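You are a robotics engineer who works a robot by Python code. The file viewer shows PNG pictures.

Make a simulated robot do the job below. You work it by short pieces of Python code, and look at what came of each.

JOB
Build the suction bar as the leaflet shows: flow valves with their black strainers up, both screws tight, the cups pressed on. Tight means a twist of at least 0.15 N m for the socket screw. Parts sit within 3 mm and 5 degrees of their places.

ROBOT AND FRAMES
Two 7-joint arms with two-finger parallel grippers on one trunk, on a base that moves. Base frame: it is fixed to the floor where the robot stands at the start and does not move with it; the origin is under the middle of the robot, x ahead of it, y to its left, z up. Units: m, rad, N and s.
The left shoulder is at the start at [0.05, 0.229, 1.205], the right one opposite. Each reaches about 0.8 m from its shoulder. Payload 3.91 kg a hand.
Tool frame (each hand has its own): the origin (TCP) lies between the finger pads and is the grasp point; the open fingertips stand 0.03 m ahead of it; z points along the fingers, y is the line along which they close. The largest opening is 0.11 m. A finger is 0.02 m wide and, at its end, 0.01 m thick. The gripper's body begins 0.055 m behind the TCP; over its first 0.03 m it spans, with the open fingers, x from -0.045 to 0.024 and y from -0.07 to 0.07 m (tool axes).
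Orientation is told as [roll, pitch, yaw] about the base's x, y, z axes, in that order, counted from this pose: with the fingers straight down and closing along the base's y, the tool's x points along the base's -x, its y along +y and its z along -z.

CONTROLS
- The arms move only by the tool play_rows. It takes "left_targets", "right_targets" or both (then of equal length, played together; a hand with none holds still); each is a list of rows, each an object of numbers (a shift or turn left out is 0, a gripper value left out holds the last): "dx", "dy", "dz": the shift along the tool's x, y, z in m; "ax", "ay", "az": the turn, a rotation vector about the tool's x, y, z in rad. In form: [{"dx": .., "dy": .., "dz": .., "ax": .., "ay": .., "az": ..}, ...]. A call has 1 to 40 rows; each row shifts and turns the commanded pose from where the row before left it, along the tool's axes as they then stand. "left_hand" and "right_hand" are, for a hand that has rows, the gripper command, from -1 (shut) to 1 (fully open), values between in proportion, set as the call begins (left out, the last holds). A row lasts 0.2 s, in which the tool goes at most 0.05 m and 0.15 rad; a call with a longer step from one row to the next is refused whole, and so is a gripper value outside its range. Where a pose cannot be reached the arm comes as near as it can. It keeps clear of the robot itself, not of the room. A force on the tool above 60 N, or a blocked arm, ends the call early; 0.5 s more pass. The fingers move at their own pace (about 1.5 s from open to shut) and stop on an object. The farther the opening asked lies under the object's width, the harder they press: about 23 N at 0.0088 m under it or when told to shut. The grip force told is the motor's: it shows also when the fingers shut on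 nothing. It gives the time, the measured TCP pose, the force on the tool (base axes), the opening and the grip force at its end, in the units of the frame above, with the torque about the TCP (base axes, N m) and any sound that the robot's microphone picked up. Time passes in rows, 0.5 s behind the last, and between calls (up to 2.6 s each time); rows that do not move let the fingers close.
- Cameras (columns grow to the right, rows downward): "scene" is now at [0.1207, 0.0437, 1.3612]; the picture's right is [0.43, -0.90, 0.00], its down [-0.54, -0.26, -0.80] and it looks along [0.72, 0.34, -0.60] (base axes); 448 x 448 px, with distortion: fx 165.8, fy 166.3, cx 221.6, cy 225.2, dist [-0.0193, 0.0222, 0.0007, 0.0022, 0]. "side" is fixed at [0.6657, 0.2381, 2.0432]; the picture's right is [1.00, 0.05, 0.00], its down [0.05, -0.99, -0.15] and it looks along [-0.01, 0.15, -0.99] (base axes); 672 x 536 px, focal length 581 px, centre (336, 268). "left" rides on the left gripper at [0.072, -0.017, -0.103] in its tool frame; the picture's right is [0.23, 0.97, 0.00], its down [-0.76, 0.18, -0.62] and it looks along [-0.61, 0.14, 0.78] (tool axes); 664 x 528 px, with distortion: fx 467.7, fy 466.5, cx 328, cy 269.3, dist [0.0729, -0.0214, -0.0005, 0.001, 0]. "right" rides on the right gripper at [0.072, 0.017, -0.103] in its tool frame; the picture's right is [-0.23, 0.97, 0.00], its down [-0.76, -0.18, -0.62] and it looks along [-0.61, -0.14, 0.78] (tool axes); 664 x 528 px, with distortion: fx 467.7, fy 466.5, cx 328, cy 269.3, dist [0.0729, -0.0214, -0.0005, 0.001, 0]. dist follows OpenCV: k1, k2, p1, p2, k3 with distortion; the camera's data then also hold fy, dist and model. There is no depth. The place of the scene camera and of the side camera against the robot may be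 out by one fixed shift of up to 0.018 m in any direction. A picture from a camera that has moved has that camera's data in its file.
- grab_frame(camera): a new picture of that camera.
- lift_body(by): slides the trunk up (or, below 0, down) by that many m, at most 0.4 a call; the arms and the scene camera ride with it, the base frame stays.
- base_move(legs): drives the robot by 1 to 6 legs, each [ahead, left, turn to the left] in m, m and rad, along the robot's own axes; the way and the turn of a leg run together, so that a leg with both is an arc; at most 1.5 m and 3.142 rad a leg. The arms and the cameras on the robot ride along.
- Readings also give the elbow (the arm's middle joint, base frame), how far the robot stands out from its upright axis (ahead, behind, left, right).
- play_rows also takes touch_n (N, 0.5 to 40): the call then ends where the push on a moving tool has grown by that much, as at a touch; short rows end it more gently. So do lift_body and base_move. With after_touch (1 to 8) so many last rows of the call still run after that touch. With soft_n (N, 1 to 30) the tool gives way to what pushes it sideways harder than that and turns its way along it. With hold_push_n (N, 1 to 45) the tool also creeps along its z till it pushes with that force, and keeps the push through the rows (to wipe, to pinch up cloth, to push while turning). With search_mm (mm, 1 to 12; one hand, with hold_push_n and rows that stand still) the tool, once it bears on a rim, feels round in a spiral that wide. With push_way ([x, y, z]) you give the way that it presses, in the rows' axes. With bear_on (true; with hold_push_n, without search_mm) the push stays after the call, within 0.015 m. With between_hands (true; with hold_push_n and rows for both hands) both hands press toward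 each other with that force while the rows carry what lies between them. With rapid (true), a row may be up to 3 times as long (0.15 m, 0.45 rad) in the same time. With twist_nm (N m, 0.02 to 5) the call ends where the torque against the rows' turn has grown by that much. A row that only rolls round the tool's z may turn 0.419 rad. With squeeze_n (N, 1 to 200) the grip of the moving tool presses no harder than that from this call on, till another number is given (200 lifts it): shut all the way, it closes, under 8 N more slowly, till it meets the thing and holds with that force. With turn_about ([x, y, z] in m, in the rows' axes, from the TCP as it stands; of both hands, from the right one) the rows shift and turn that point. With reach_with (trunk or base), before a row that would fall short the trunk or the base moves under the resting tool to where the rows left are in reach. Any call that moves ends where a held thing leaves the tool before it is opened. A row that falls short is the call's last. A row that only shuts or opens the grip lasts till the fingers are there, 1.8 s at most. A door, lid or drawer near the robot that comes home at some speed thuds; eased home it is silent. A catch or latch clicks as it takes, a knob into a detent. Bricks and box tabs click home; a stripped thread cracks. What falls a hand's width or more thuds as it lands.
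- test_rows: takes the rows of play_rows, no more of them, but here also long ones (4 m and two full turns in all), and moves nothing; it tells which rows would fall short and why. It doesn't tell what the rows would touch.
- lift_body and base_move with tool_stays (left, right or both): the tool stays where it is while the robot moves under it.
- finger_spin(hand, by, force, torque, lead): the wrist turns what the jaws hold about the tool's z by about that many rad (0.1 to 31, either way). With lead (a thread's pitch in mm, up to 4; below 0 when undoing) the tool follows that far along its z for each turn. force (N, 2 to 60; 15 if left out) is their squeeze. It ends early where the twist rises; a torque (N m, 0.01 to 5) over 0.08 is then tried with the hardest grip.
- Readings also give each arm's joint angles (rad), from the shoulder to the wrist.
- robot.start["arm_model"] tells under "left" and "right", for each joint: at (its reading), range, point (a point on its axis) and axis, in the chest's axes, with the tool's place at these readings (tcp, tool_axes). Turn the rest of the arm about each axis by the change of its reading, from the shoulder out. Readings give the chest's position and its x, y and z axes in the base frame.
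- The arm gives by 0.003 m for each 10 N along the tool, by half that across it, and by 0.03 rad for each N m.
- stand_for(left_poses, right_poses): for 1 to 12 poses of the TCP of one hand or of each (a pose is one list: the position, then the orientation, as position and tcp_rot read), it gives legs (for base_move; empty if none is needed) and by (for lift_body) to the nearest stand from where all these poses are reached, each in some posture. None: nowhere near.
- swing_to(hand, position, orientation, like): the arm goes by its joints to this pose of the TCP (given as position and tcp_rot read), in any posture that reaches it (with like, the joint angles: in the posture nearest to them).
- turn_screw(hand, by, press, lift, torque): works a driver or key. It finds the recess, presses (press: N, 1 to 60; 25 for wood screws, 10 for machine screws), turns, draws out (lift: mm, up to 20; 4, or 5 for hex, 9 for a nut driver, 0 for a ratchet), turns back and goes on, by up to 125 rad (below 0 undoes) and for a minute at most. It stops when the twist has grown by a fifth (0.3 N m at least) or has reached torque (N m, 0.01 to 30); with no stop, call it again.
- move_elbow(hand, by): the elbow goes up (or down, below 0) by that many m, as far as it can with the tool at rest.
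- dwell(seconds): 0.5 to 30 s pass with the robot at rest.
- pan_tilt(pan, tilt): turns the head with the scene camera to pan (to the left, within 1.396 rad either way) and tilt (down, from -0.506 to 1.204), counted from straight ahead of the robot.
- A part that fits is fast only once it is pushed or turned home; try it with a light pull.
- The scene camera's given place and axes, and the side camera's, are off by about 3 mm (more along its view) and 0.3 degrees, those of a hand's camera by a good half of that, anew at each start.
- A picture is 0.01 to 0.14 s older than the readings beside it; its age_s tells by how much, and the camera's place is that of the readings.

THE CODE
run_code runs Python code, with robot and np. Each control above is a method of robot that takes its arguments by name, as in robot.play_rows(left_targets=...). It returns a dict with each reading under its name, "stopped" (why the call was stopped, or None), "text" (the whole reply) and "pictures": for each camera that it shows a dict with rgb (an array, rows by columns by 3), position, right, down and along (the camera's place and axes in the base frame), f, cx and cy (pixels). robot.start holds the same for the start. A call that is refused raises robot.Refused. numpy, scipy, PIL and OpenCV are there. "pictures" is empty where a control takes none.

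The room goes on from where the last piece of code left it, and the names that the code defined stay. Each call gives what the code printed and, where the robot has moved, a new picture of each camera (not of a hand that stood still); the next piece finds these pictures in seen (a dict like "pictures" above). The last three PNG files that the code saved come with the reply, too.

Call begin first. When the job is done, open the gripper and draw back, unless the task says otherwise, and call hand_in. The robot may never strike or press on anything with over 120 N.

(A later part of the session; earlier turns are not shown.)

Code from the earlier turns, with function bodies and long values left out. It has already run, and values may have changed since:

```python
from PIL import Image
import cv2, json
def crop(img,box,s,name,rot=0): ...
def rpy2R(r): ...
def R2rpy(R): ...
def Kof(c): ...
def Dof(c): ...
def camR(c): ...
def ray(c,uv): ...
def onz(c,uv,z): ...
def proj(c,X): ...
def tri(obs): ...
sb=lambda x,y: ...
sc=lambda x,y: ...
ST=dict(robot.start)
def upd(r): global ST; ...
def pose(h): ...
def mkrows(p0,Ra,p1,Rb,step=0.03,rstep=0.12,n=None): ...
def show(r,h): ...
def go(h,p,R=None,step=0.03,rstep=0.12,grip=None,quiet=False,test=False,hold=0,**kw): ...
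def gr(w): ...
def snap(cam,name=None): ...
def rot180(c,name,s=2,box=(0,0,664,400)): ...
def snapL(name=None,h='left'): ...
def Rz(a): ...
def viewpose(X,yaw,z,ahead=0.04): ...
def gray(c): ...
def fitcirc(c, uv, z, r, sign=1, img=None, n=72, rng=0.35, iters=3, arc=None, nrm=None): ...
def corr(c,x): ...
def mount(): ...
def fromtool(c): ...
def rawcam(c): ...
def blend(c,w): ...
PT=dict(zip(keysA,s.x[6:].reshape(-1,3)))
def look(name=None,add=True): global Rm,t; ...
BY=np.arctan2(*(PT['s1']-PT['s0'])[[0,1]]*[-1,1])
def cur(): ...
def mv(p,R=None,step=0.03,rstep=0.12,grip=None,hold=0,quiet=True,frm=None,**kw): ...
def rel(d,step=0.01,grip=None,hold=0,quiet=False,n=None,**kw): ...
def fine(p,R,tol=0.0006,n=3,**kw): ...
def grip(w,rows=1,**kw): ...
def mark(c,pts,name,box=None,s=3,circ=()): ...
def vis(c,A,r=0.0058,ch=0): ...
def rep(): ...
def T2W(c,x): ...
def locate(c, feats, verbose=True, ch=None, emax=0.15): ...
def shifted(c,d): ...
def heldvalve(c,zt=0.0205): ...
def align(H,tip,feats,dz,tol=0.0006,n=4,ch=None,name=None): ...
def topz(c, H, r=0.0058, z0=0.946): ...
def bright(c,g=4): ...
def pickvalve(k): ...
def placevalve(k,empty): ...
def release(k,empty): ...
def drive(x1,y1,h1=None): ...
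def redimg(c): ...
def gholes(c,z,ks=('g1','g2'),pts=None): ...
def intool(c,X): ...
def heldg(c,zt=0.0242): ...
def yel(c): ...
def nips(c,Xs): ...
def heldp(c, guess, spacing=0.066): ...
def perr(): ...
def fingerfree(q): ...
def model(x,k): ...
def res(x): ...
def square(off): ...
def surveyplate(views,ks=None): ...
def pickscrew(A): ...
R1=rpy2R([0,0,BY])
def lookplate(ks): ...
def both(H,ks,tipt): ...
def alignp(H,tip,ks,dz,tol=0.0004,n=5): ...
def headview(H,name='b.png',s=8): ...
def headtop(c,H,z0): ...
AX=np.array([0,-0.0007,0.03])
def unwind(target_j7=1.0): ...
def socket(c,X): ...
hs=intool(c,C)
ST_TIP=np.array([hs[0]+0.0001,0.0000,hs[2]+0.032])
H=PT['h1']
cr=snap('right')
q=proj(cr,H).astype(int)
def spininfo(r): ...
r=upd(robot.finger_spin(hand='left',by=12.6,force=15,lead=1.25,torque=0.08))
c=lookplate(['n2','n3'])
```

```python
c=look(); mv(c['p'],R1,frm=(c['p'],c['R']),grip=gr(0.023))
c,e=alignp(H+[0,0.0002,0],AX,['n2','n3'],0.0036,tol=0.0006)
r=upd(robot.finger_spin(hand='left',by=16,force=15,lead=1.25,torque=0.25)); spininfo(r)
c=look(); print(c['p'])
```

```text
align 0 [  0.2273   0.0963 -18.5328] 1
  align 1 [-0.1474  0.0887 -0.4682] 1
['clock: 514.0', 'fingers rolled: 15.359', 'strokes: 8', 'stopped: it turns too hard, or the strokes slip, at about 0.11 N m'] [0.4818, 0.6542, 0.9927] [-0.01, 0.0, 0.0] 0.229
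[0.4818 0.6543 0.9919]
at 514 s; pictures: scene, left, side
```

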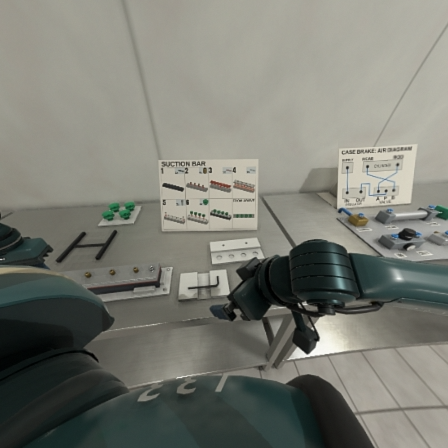

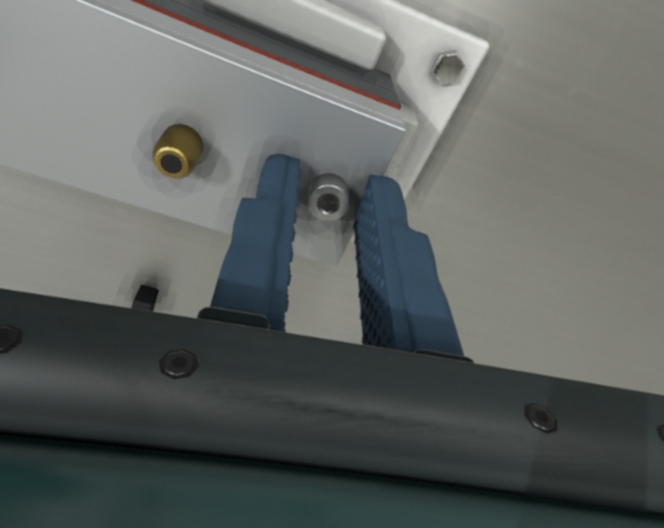

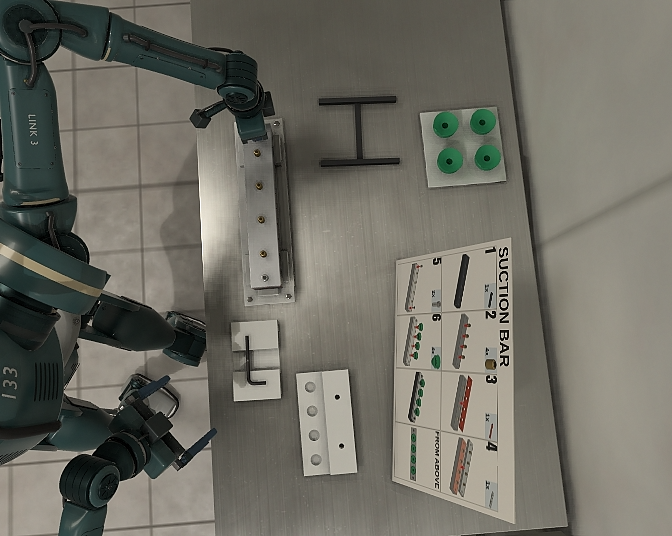

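```python
rel([0,0,0.018],step=0.005,grip=gr(0.024))
c=lookplate(['n2','n3']); print(headtop(c,H,0.970),c['p'])
rel([0,0,0.02],quiet=True)
H=PT['h0']
tg=H+[0,0,0.05]-R1@AX
mv(tg,R1,grip=gr(0.023))
mv(tg-[0,0,0.03],R1,step=0.01)
c,e=alignp(H+[-0.0001,0.0004,0],AX,['n0','n1'],0.004,tol=0.0006)
r=upd(robot.finger_spin(hand='left',by=18,force=15,lead=1.25,torque=0.25)); spininfo(r)
c=look(); print(c['p'])
```

```text
left p [0.4819 0.6542 1.0092] rot [-0.001  0.     0.26 ] F [0.1, 1.2, 0.5] M [0.0, 0.01, -0.01] open 0.0234 gf 0.0 stop: None
(array([0.4827, 0.6545, 0.968 ]), np.float64(0.003345927624337777), np.float64(0.10642549753782977)) [0.4823 0.6546 1.01  ]
  align 0 [  0.1417  -2.6893 -16.638 ] 2
  align 1 [-0.0544 -0.8886 -1.1664] 1
  align 2 [ 0.4647 -0.3553 -1.1397] 1
['clock: 574.6', 'fingers rolled: 15.115', 'strokes: 7', 'stopped: it turns too hard, or the strokes slip, at about 0.11 N m'] [0.5191, 0.3663, 0.9921] [0.02, -0.01, 0.0] -2.011
[0.5193 0.3662 0.9933]
at 575 s; pictures: scene, left, side
```

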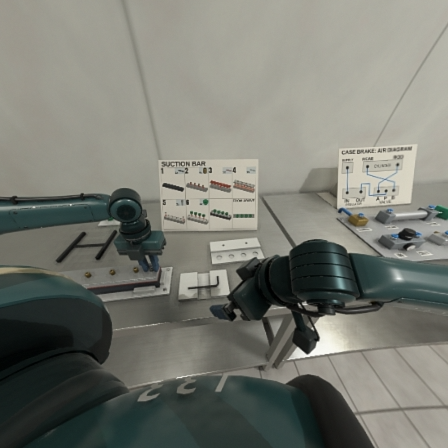

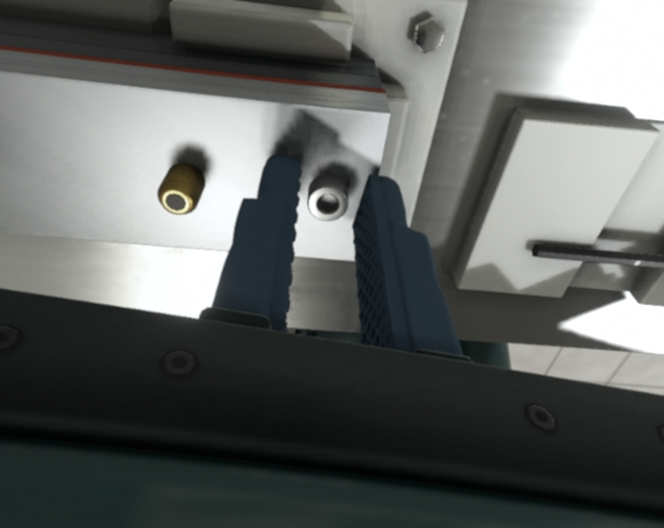

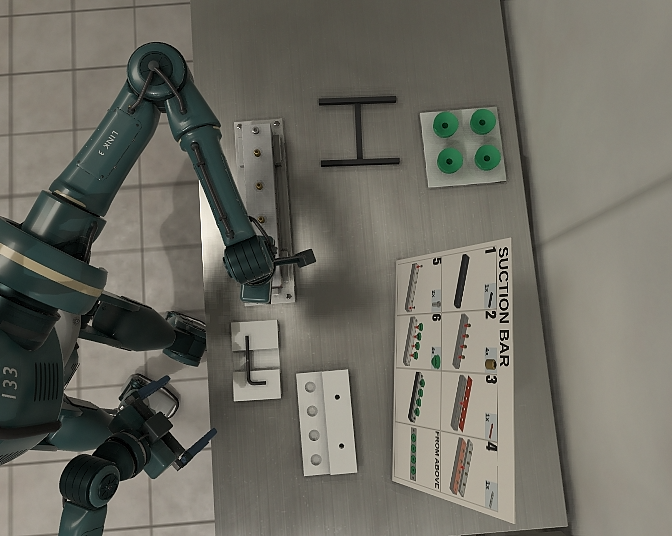

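```python
rel([0,0,0.018],step=0.005,grip=gr(0.024))
c=lookplate(['n0','n1']); print(headtop(c,H,0.969),c['p'])
rel([0,0,0.02],quiet=True)
unwind(1.25)
go('right',[0.30,-0.02,1.10],[0,-0.2,0.0],quiet=True)
KV=[]; KC=np.array([0.505,0.21,0.915])
for yaw,z,ah in [(BY-0.2,1.0,0.02),(BY-1.6,1.0,0.02),(BY+0.9,1.0,0.02)]:
    p,o=viewpose(KC,yaw,z,ah)
    t_=go('left',p+[0,0,0.02],o,test=True)
    if 'every row' in t_['text']:
        mv(p+[0,0,0.02],o,hold=2,grip=1); KV.append(look('v%d.png'%len(KV))); print(ST['left_joint angles'])
```

```text
left p [0.5201 0.366  1.0094] rot [ 0.003 -0.003  3.135] F [-0.3, -1.0, -0.3] M [0.0, 0.0, 0.02] open 0.0241 gf 0.0 stop: None
no features
(array([0.5185, 0.3657, 0.9685]), np.float64(0.0036577963905664395), np.float64(0.06298412166669569)) [0.5197 0.3649 1.0098]
j7 1.253 [-0.001, 0.01, 0.125] None
every row is in reach
[1.07, 0.946, -0.972, 2.264, 1.456, -1.888, 1.587]
every row is in reach
[1.161, 1.059, -1.1, 2.251, 1.482, -1.775, 0.099]
every row is in reach
[1.227, 0.911, -1.157, 2.206, 1.478, -1.812, 2.705]
at 591 s; pictures: scene, right, left, side, v0.png, v1.png, v2.png
```

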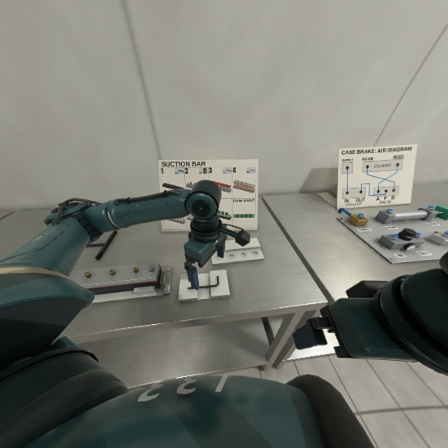

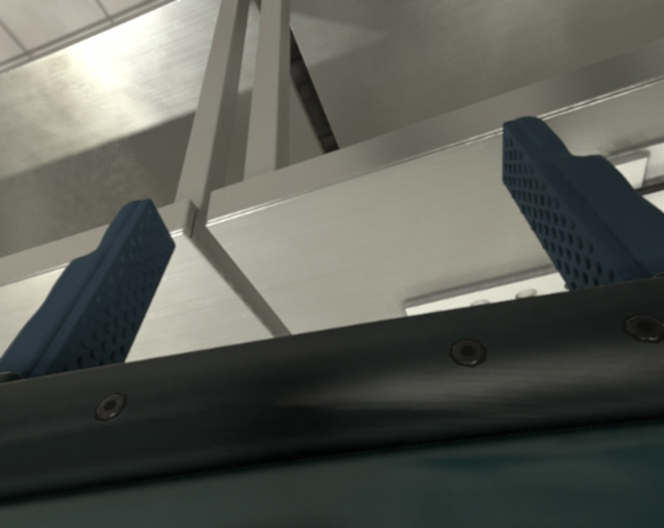

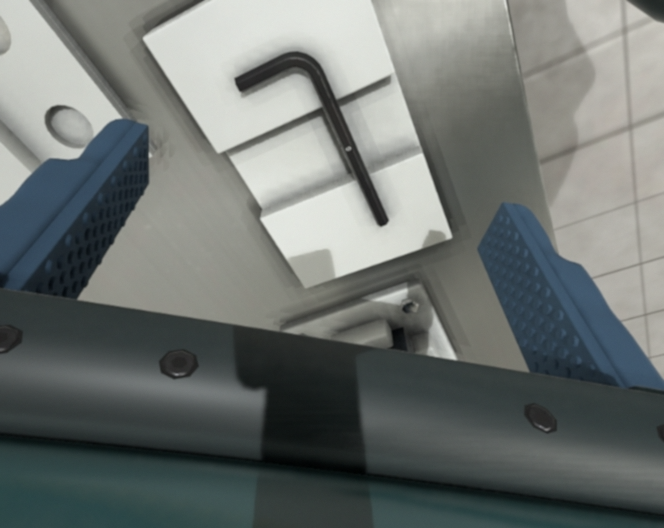

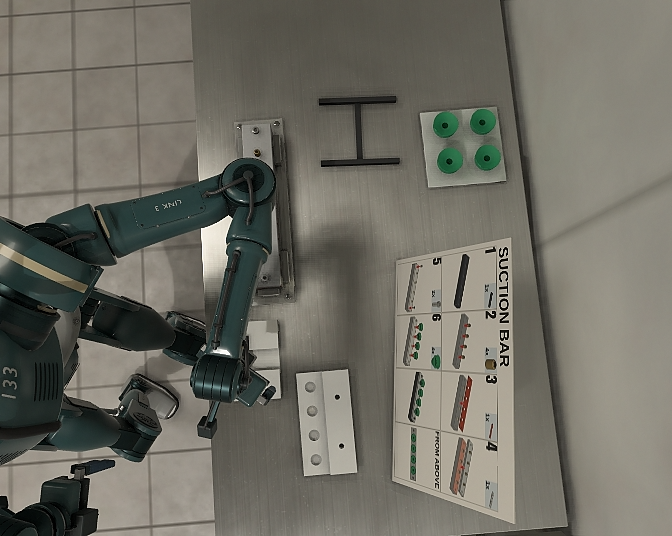

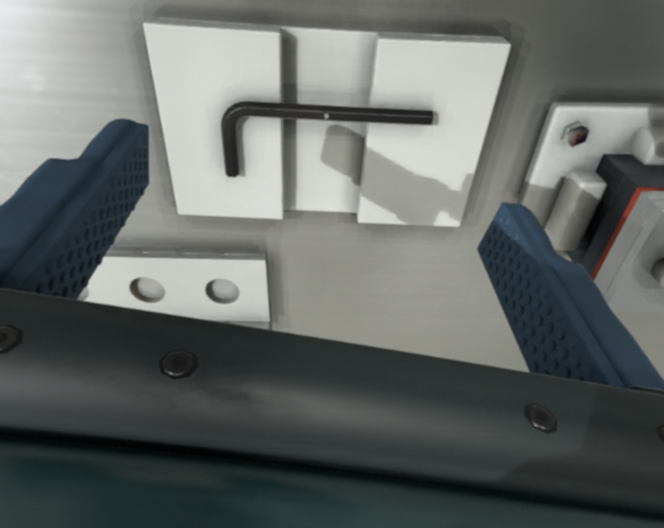

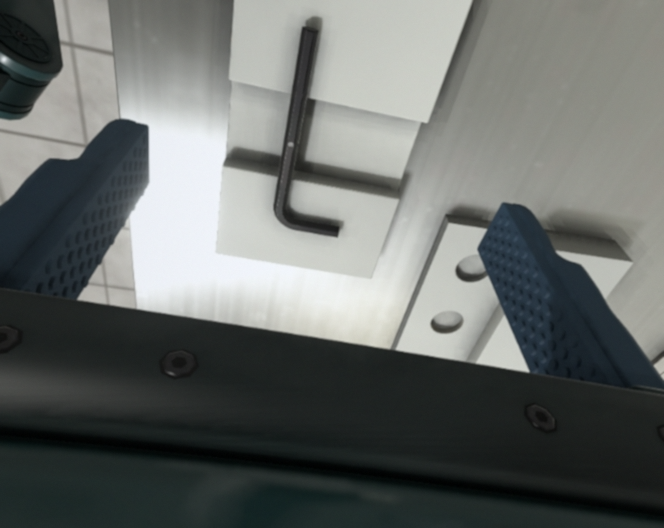

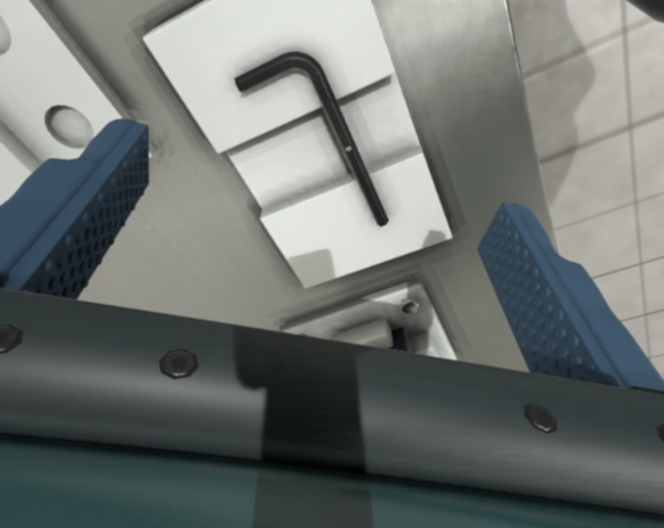

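```python
print('dot',tri([(KV[0],(326,116)),(KV[1],(291,145)),(KV[2],(348,148.5))]))
print('tip',tri([(KV[0],(432.5,118)),(KV[1],(311,30)),(KV[2],(383,221))]))
print('short end',tri([(KV[0],(233,173)),(KV[1],(338,230)),(KV[2],(238,84))]))
print('blk corner',tri([(KV[0],(178,214)),(KV[1],(373,277)),(KV[2],(143,39))]))
print('blk gap corner -y',tri([(KV[0],(283,219)),(KV[2],(220,154))]),tri([(KV[0],(281,31)),(KV[1],(224,165)),(KV[2],(392,74))]))
print('blk gap corner +y',tri([(KV[0],(357,222)),(KV[1],(429,123)),(KV[2],(261,219))]),tri([(KV[0],(378,38)),(KV[1],(229,79)),(KV[2],(423,153))]))
b=bright(KV[1],2.5); crop(b['rgb'],(255,10,365,250),5,'a.png')
b=bright(KV[2],2.5); crop(b['rgb'],(220,35,410,240),5,'b.png')
b=bright(KV[0],2.5); crop(b['rgb'],(210,85,450,190),5,'c.png')
```

```text
dot (array([0.4901, 0.2115, 0.9209]), array([0.0002, 0.0003, 0.0003]))
tip (array([0.485 , 0.2584, 0.9172]), array([0.0006, 0.0005, 0.0007]))
short end (array([0.527 , 0.171 , 0.9158]), array([0.0002, 0.0002, 0.0003]))
blk corner (array([0.5576, 0.1436, 0.9126]), array([0.0009, 0.0009, 0.001 ]))
blk gap corner -y (array([0.5489, 0.1975, 0.9167]), array([0.0005, 0.0005])) (array([0.4625, 0.1883, 0.9132]), array([0.0009, 0.0005, 0.0006]))
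blk gap corner +y (array([0.5467, 0.2378, 0.9143]), array([0.0007, 0.0009, 0.001 ])) (array([0.4577, 0.2283, 0.9138]), array([0.0005, 0.0004, 0.0005]))
at 591 s; pictures: a.png, b.png, c.png
```

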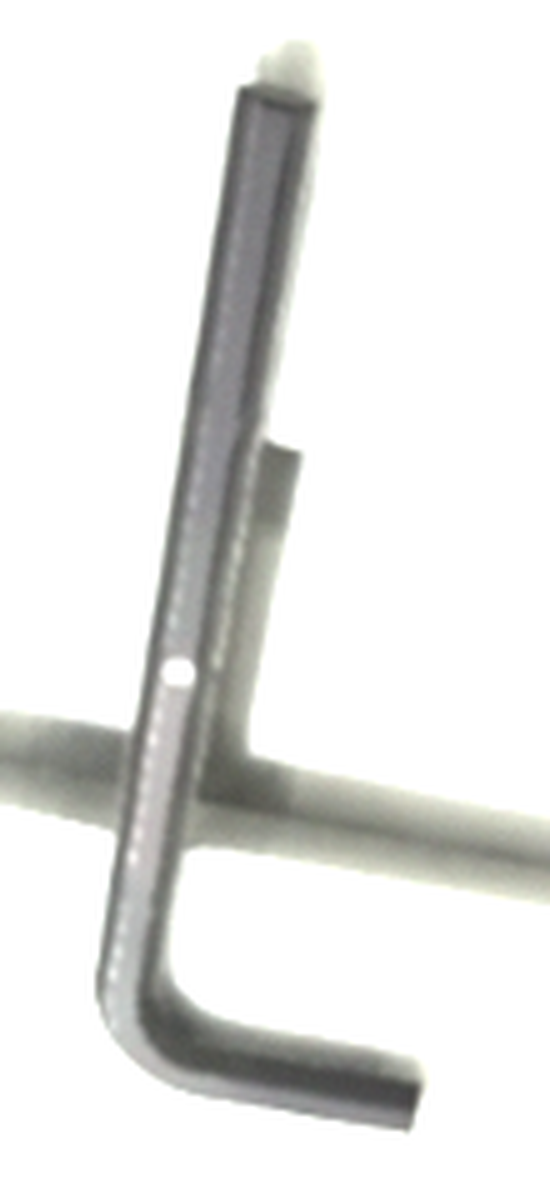

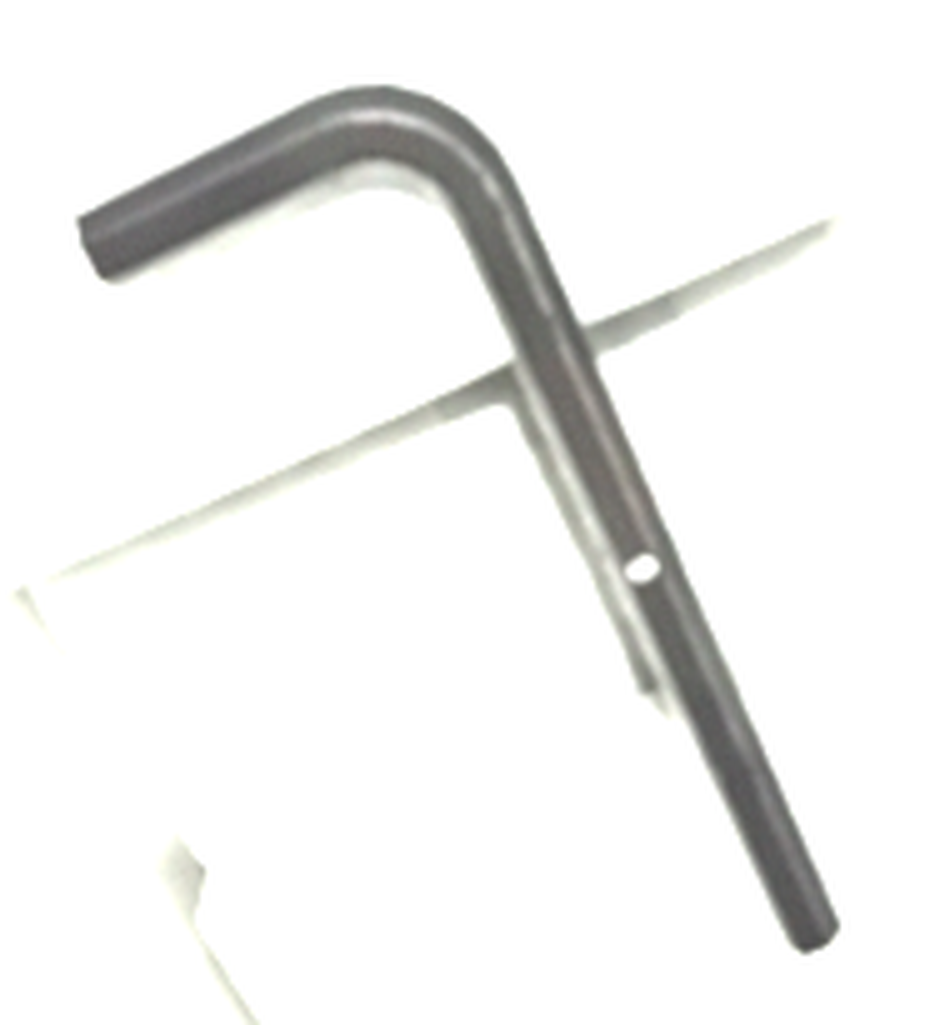

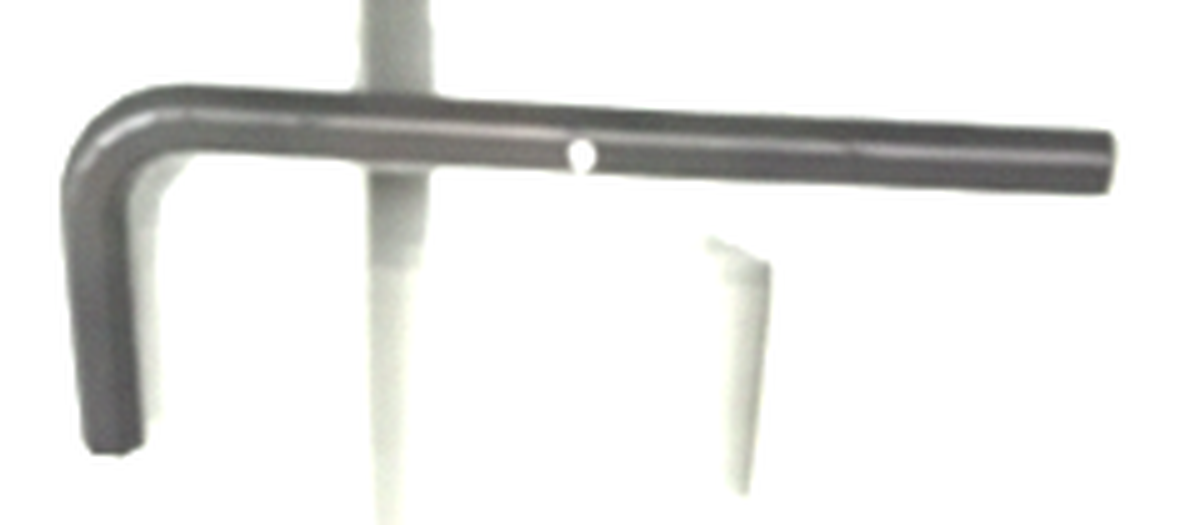

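```python
KY=0.108; KU=np.array([-np.sin(KY),np.cos(KY),0]); KN=np.array([np.cos(KY),np.sin(KY),0])
KDOT=np.array([0.4901,0.2115,0.9172]); KG=KDOT+0.006*KU
mv([0.52,0.40,1.09],[0,0,0.2]); mv([0.50,0.56,1.09],[0,0,-0.3])
RK=rpy2R([0,0,KY-np.pi/2])
t_=go('right',[0.42,0.08,1.06],[0,0,-0.9],test=True)
if 'every row' in t_['text']:
    go('right',[0.42,0.08,1.06],[0,0,-0.9],grip=gr(0.03))
    t_=go('right',[KG[0],KG[1],1.0],RK,test=True)
    if 'every row' in t_['text']:
        go('right',[KG[0],KG[1],1.0],RK); go('right',[KG[0],KG[1],0.965],RK,step=0.01)
        print(ST['right_joint angles'])
        cr=snap('right'); pr,Rr_=pose('right')
        mark(cr,[KDOT+[0,0,0.003],KDOT+0.0472*KU,KDOT-0.0442*KU+0.0323*KN,pr+Rr_@[0,0,0.03]],'a.png',(200,20,460,280),s=4)
```

```text
every row is in reach
right p [0.4229 0.0789 1.0623] rot [ 0.007 -0.001 -0.91 ] F [-0.8, -0.1, -0.7] M [-0.01, 0.01, 0.06] open 0.0297 gf 0.1 stop: None
right hand would fall short: row 6 (row 6: joint 2 at its end (1 is at the shoulder); short by 0.005 m and 0.017 rad; no clear posture reaches the last pose from here; it does with the base 0.071 m ahead and 0.071 to the left; it does with the tool turned by [0.157, 0.209, 0.0] rad about the base axes; with reach_with the robot looks for a place from which the rows are in reach)
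at 597 s; pictures: scene, right, left, side
```

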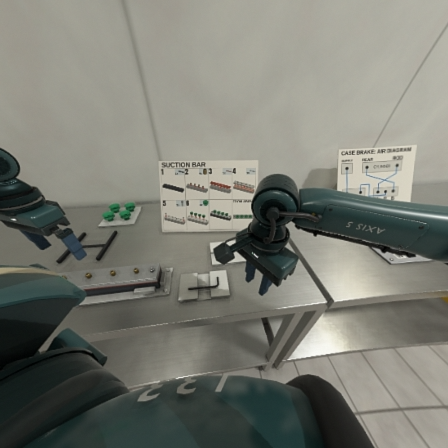

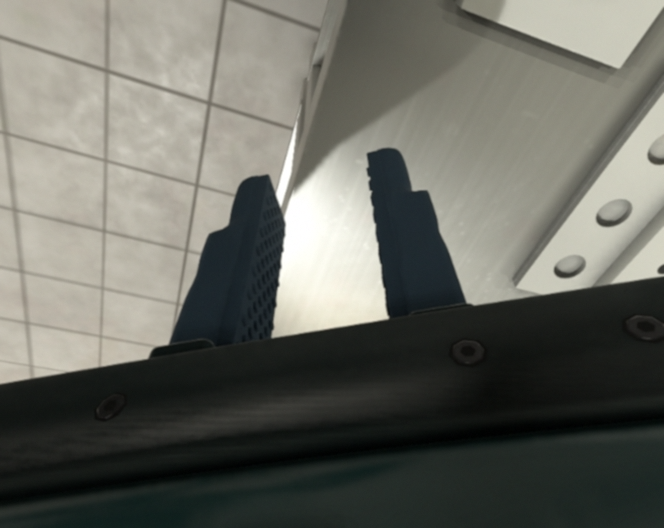

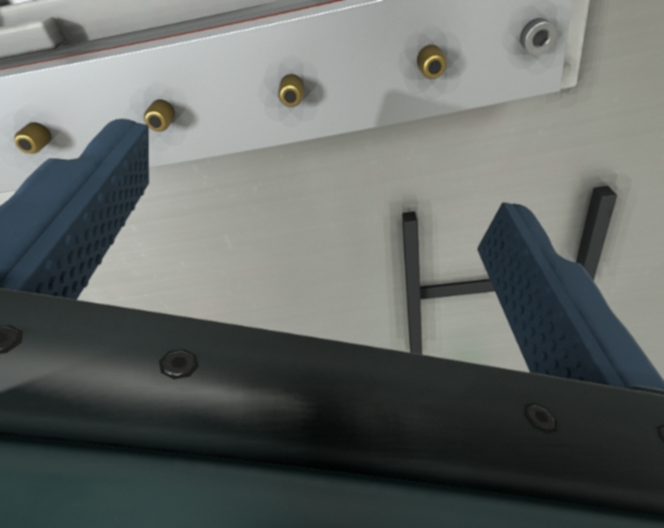

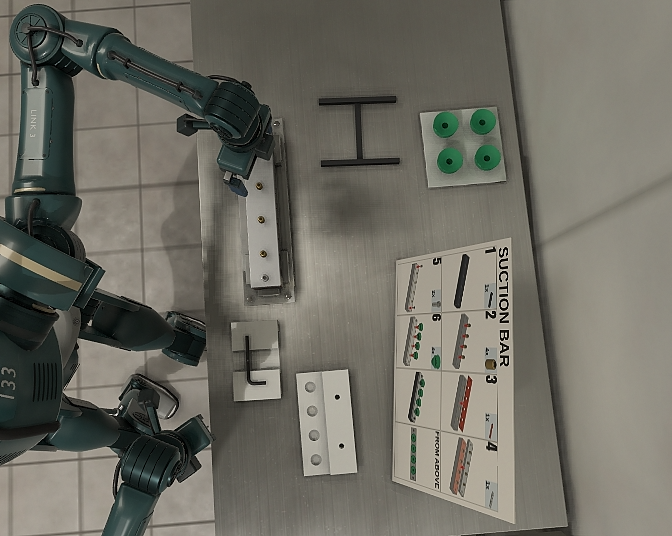

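```python
drive(0.080,0.26,0.1)
print(ST['left_position'],ST['right_position'],ST['right_joint angles'])
t_=go('right',[KG[0],KG[1],1.0],RK,test=True)
if 'every row' in t_['text']:
    go('right',[KG[0],KG[1],1.0],RK); go('right',[KG[0],KG[1],0.965],RK,step=0.01)
    print(ST['right_joint angles'])
    cr=snap('right'); pr,Rr_=pose('right')
    mark(cr,[KDOT+[0,0,0.003],KDOT+0.0472*KU,KDOT-0.0442*KU+0.0323*KN,pr+Rr_@[0,0,0.03]],'a.png',(200,20,460,280),s=4)
```

```text
base [0.0808, 0.2609, 0.1] None
[0.2311, 0.8044, 1.0908] [0.4137, 0.3526, 1.064] [1.639, 0.094, -1.492, 1.784, -1.492, 1.635, -0.983]
every row is in reach
right p [0.4887 0.2177 0.9989] rot [ 0.     0.007 -1.46 ] F [0.0, 0.5, 1.9] M [0.02, 0.03, -0.01] open 0.0297 gf 0.0 stop: None
right p [0.4909 0.2185 0.9637] rot [-0.003 -0.002 -1.465] F [0.3, -0.7, 0.6] M [0.0, -0.01, -0.02] open 0.0297 gf 0.1 stop: None
[1.47, 0.534, -1.627, 1.89, -1.686, 1.499, -0.213]
at 603 s; pictures: scene, right, left, side, a.png
```

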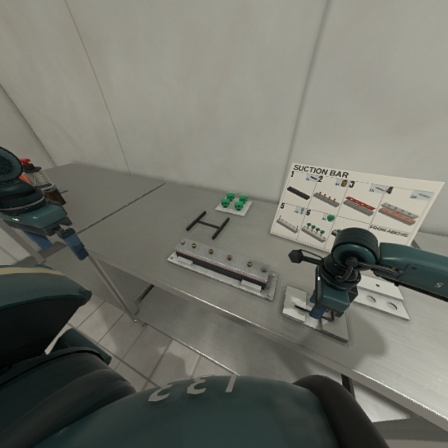

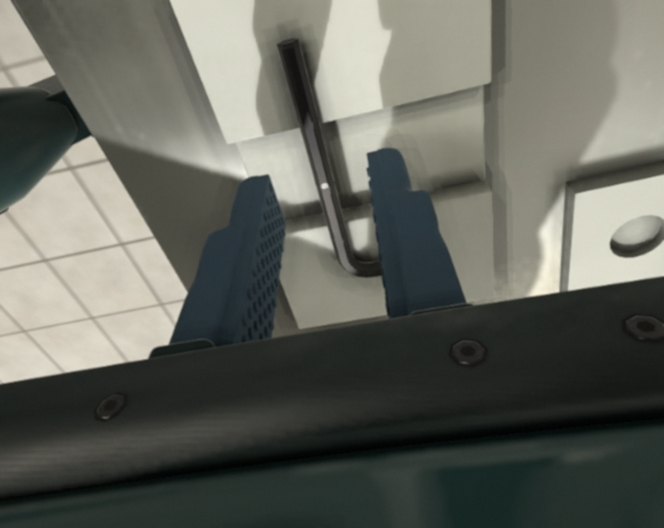

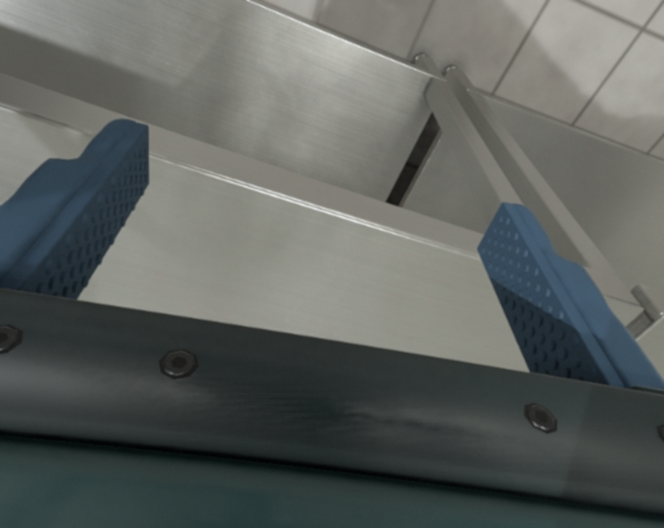

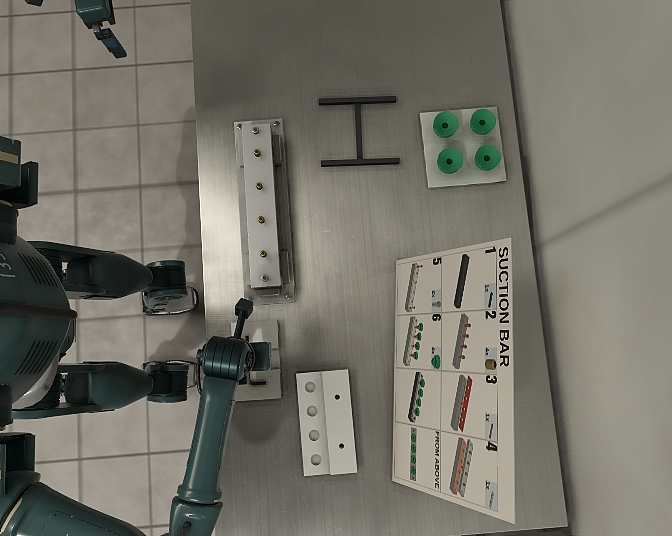

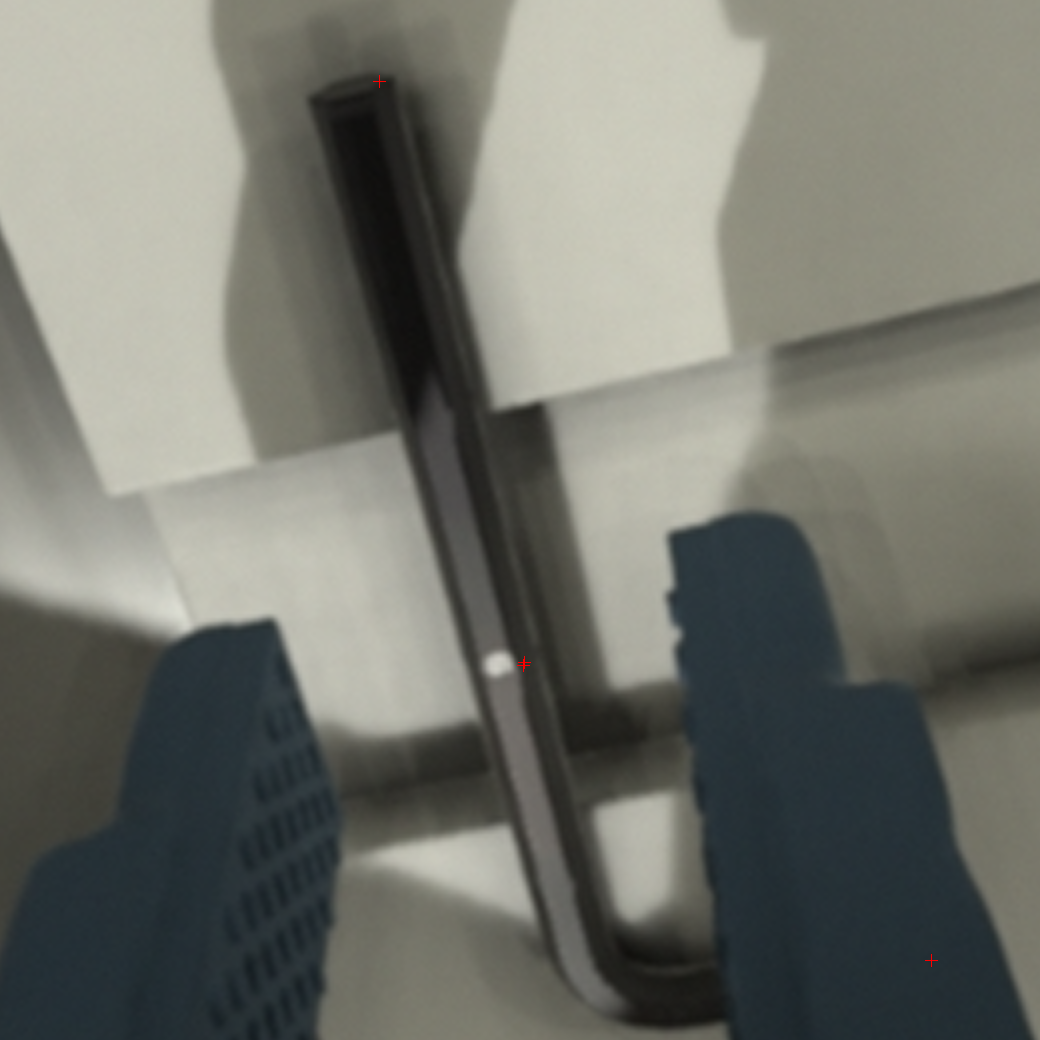

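```python
def relR(d,step=0.01,grip=None,hold=0,**kw):
    R=pose('right')[1]
    a={'right_targets':mkrows(np.zeros(3),R,np.array(d,float),R,step,0.12)+[{}]*hold}
    if grip is not None: a['right_hand']=grip
    r=upd(robot.play_rows(**a,**kw)); show(r,'right'); return r
def gripR(w,**kw):
    r=upd(robot.play_rows(right_targets=[{}],right_hand=(-1 if w is None else gr(w)),**kw)); show(r,'right'); return r
r=relR([-0.001,-0.0008,-0.0265],step=0.003,touch_n=4)
if not r['stopped']:
    gripR(None,squeeze_n=16); r=upd(robot.dwell(seconds=0.8)); show(r,'right')
    KPICK=pose('right'); cK0=snap('right')
    relR([0,0,0.02],step=0.003,hold=2)
    cK1=snap('right')
    Image.fromarray(np.hstack([cv2.resize(x['rgb'][20:340,230:470],None,fx=2.5,fy=2.5,interpolation=cv2.INTER_CUBIC) for x in (cK0,cK1)])).save('a.png')
```

```text
right p [0.4893 0.2178 0.937 ] rot [-0.003 -0.002 -1.465] F [0.5, 0.2, -0.1] M [0.04, 0.0, 0.01] open 0.0297 gf 0.0 stop: None
right p [0.4893 0.2177 0.9367] rot [-0.003 -0.002 -1.465] F [0.4, -1.0, -0.3] M [0.03, 0.03, -0.03] open 0.0061 gf 19.4 stop: None
right p [0.4893 0.2177 0.9367] rot [-0.003 -0.002 -1.465] F [-0.3, -0.9, -0.2] M [0.0, 0.01, 0.03] open 0.0061 gf 19.9 stop: None
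right p [0.4902 0.217  0.9584] rot [-0.003 -0.002 -1.465] F [-0.9, -0.3, 0.0] M [-0.02, -0.02, -0.02] open 0.0061 gf 19.8 stop: None
at 610 s; pictures: scene, right, side, a.png
```

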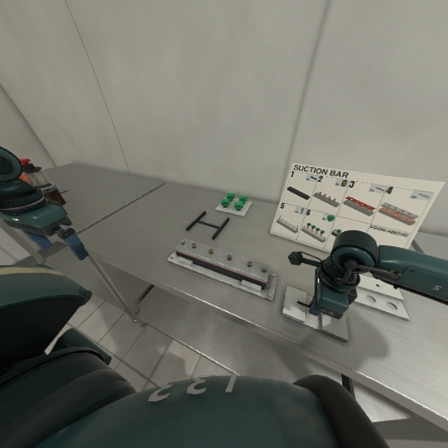

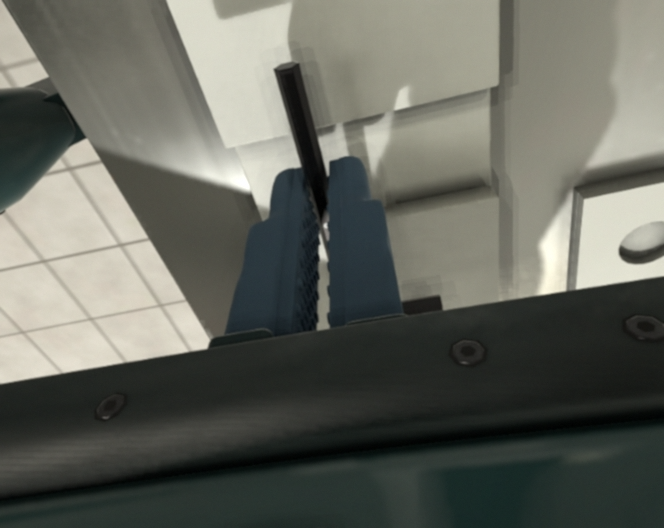

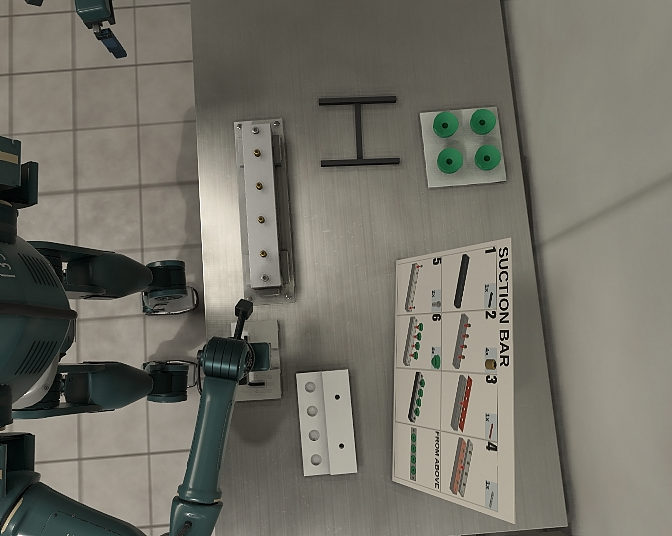

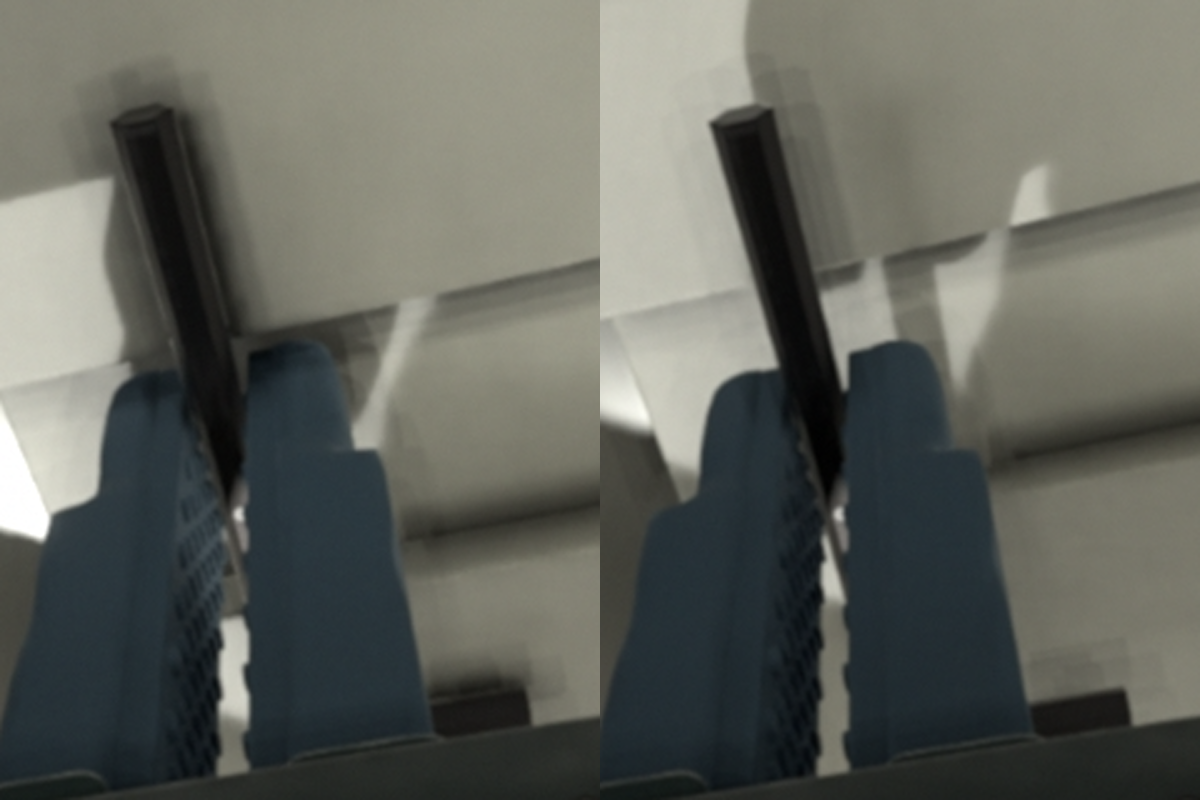

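```python
pk,Rk=KPICK
KT={'tip':Rk.T@(KDOT+0.0472*KU-pk),'cor':Rk.T@(KDOT-0.0442*KU-pk),'end':Rk.T@(KDOT-0.0442*KU+0.0323*KN-pk)}
for k in KT: KT[k][1]-=(Rk.T@(KDOT-pk))[1]
print(KT)
relR([0,0,0.10],step=0.015)
def testpath(h,wps,step=0.03):
    p0,Ra=pose(h); rows=[]
    for p,o in wps:
        R=rpy2R(o) if np.shape(o)==(3,) else o
        rows+=mkrows(p0,Ra,np.array(p,float),R,0.1,0.3); p0,Ra=np.array(p,float),R
    r=robot.test_rows(**{h+'_targets':rows}); print(r['text']); return 'every row' in r['text']
for psi in (0.3,0.6,0.9,1.2):
    print(psi,end=' '); testpath('right',[([0.49,0.21,1.07],[0,0,-0.4]),([0.50,0.22,1.06],[0,-0.7,psi*0.5]),([0.51,0.23,1.05],[0,-np.pi/2,psi])])
```

```text
{'tip': array([ 0.041 , -0.0001,  0.0194]), 'cor': array([-0.0504,  0.0001,  0.0196]), 'end': array([-0.0503,  0.0324,  0.0195])}
right p [0.4898 0.2185 1.0585] rot [-0.003 -0.002 -1.465] F [-0.4, 0.5, 0.3] M [-0.01, 0.02, 0.01] open 0.0061 gf 19.5 stop: None
0.3 right hand would fall short: row 10 (row 10: joint 3, 5 at its end (1 is at the shoulder); short by 0.006 m and 0.244 rad; another posture of the arm reaches the last pose; with reach_with the robot looks for a place from which the rows are in reach)
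0.6 right hand would fall short: row 10, 11, 12 (row 10: joint 5 at its end (1 is at the shoulder); short by 0.002 m and 0.087 rad; another posture of the arm reaches the last pose; with reach_with the robot looks for a place from which the rows are in reach)
0.9 every row is in reach
1.2 every row is in reach
at 612 s; pictures: scene, right, side
```

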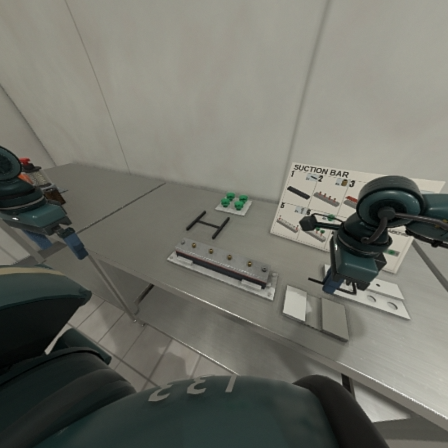

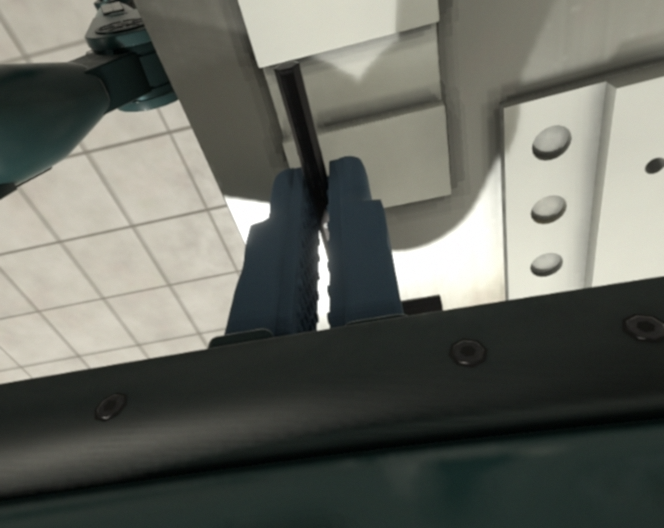

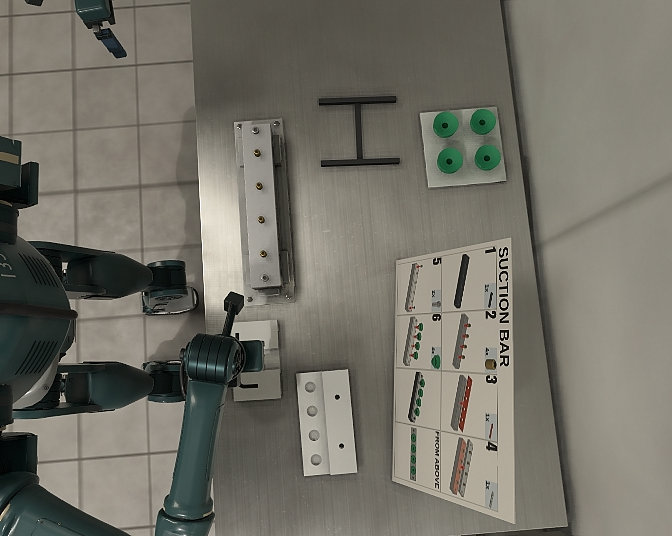

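```python
PSI=1.2
WPS=[([0.49,0.21,1.07],[0,0,-0.4]),([0.50,0.22,1.07],[0,-0.7,PSI*0.5]),([0.51,0.23,1.06],[0,-np.pi/2,PSI])]
for p,o in WPS:
    r=go('right',p,o,rstep=0.1); print(r['right_elbow'],r['right_joint angles'])
    if r['stopped']: break
upd(robot.pan_tilt(pan=-0.05,tilt=0.6))
```

```text
right p [0.4918 0.2086 1.0689] rot [ 0.001  0.    -0.402] F [0.7, 0.2, -0.4] M [0.0, -0.03, 0.01] open 0.0061 gf 19.5 stop: None
[0.4362, -0.0878, 1.2275] [1.642, 0.562, -1.485, 1.911, -1.473, 1.667, -1.285]
right p [0.4969 0.2203 1.0704] rot [-0.013 -0.7    0.61 ] F [0.2, 0.9, -1.0] M [0.01, -0.01, 0.0] open 0.0061 gf 19.5 stop: None
[0.4021, -0.1484, 1.2135] [1.602, 0.796, -1.569, 2.353, -2.173, 1.253, -1.988]
right p [0.5115 0.23   1.0594] rot [ 2.573 -1.563 -1.374] F [-0.5, 0.7, 0.7] M [-0.01, -0.02, -0.01] open 0.0061 gf 19.8 stop: None
[0.2952, -0.2074, 1.0852] [0.744, 1.04, -1.157, 2.142, -2.88, -0.094, -2.332]
at 621 s; pictures: scene, right, side
```

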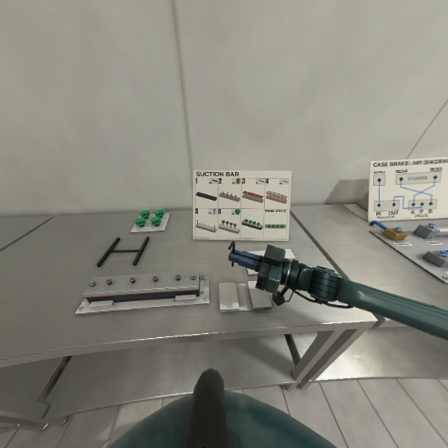

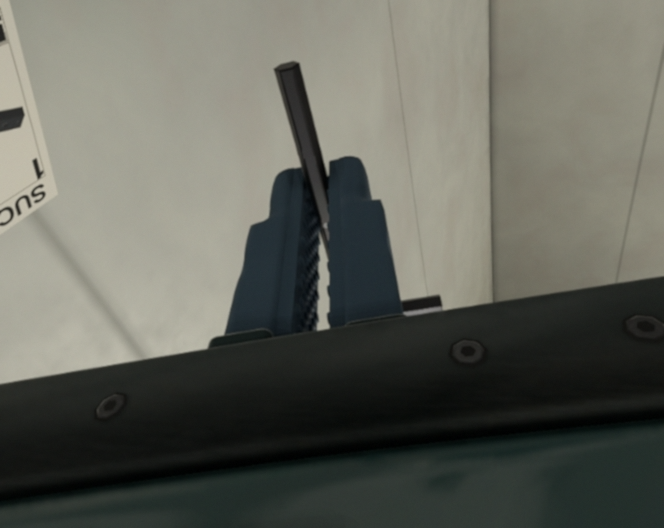

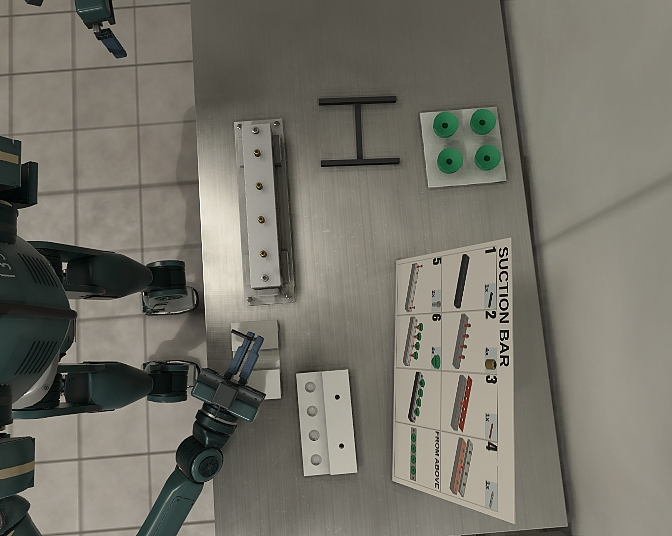

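```python
pr,Rr_=pose('right'); KW={k:pr+Rr_@v for k,v in KT.items()}; print(KW,Rr_)
PHI=np.arctan2(Rr_[1,2],Rr_[0,2])-np.pi/2; RL=rpy2R([0,0,PHI]); print(PHI)
COR=np.array([-0.004,-0.0007,0.002])
tgL=KW['cor']-RL@COR; print(tgL,ST['left_position'],ST['left_tcp_rot'])
testpath('left',[([0.42,0.55,1.13],[0,0,0]),([0.46,0.36,1.16],RL),(tgL+[0,0,0.045],RL),(tgL,RL)])
```

```text
{'tip': array([0.5186, 0.2486, 1.0187]), 'cor': array([0.5187, 0.2483, 1.1101]), 'end': array([0.4886, 0.26  , 1.1101])} [[-0.0018 -0.9309  0.3652]
 [ 0.0055  0.3651  0.9309]
 [-1.      0.0037  0.0044]]
-0.3738045970221626
[0.5152 0.2504 1.1121] [0.231, 0.8043, 1.0909] [0.003, 0.0, 0.251]
every row is in reach
at 621 s; pictures: scene, side
```

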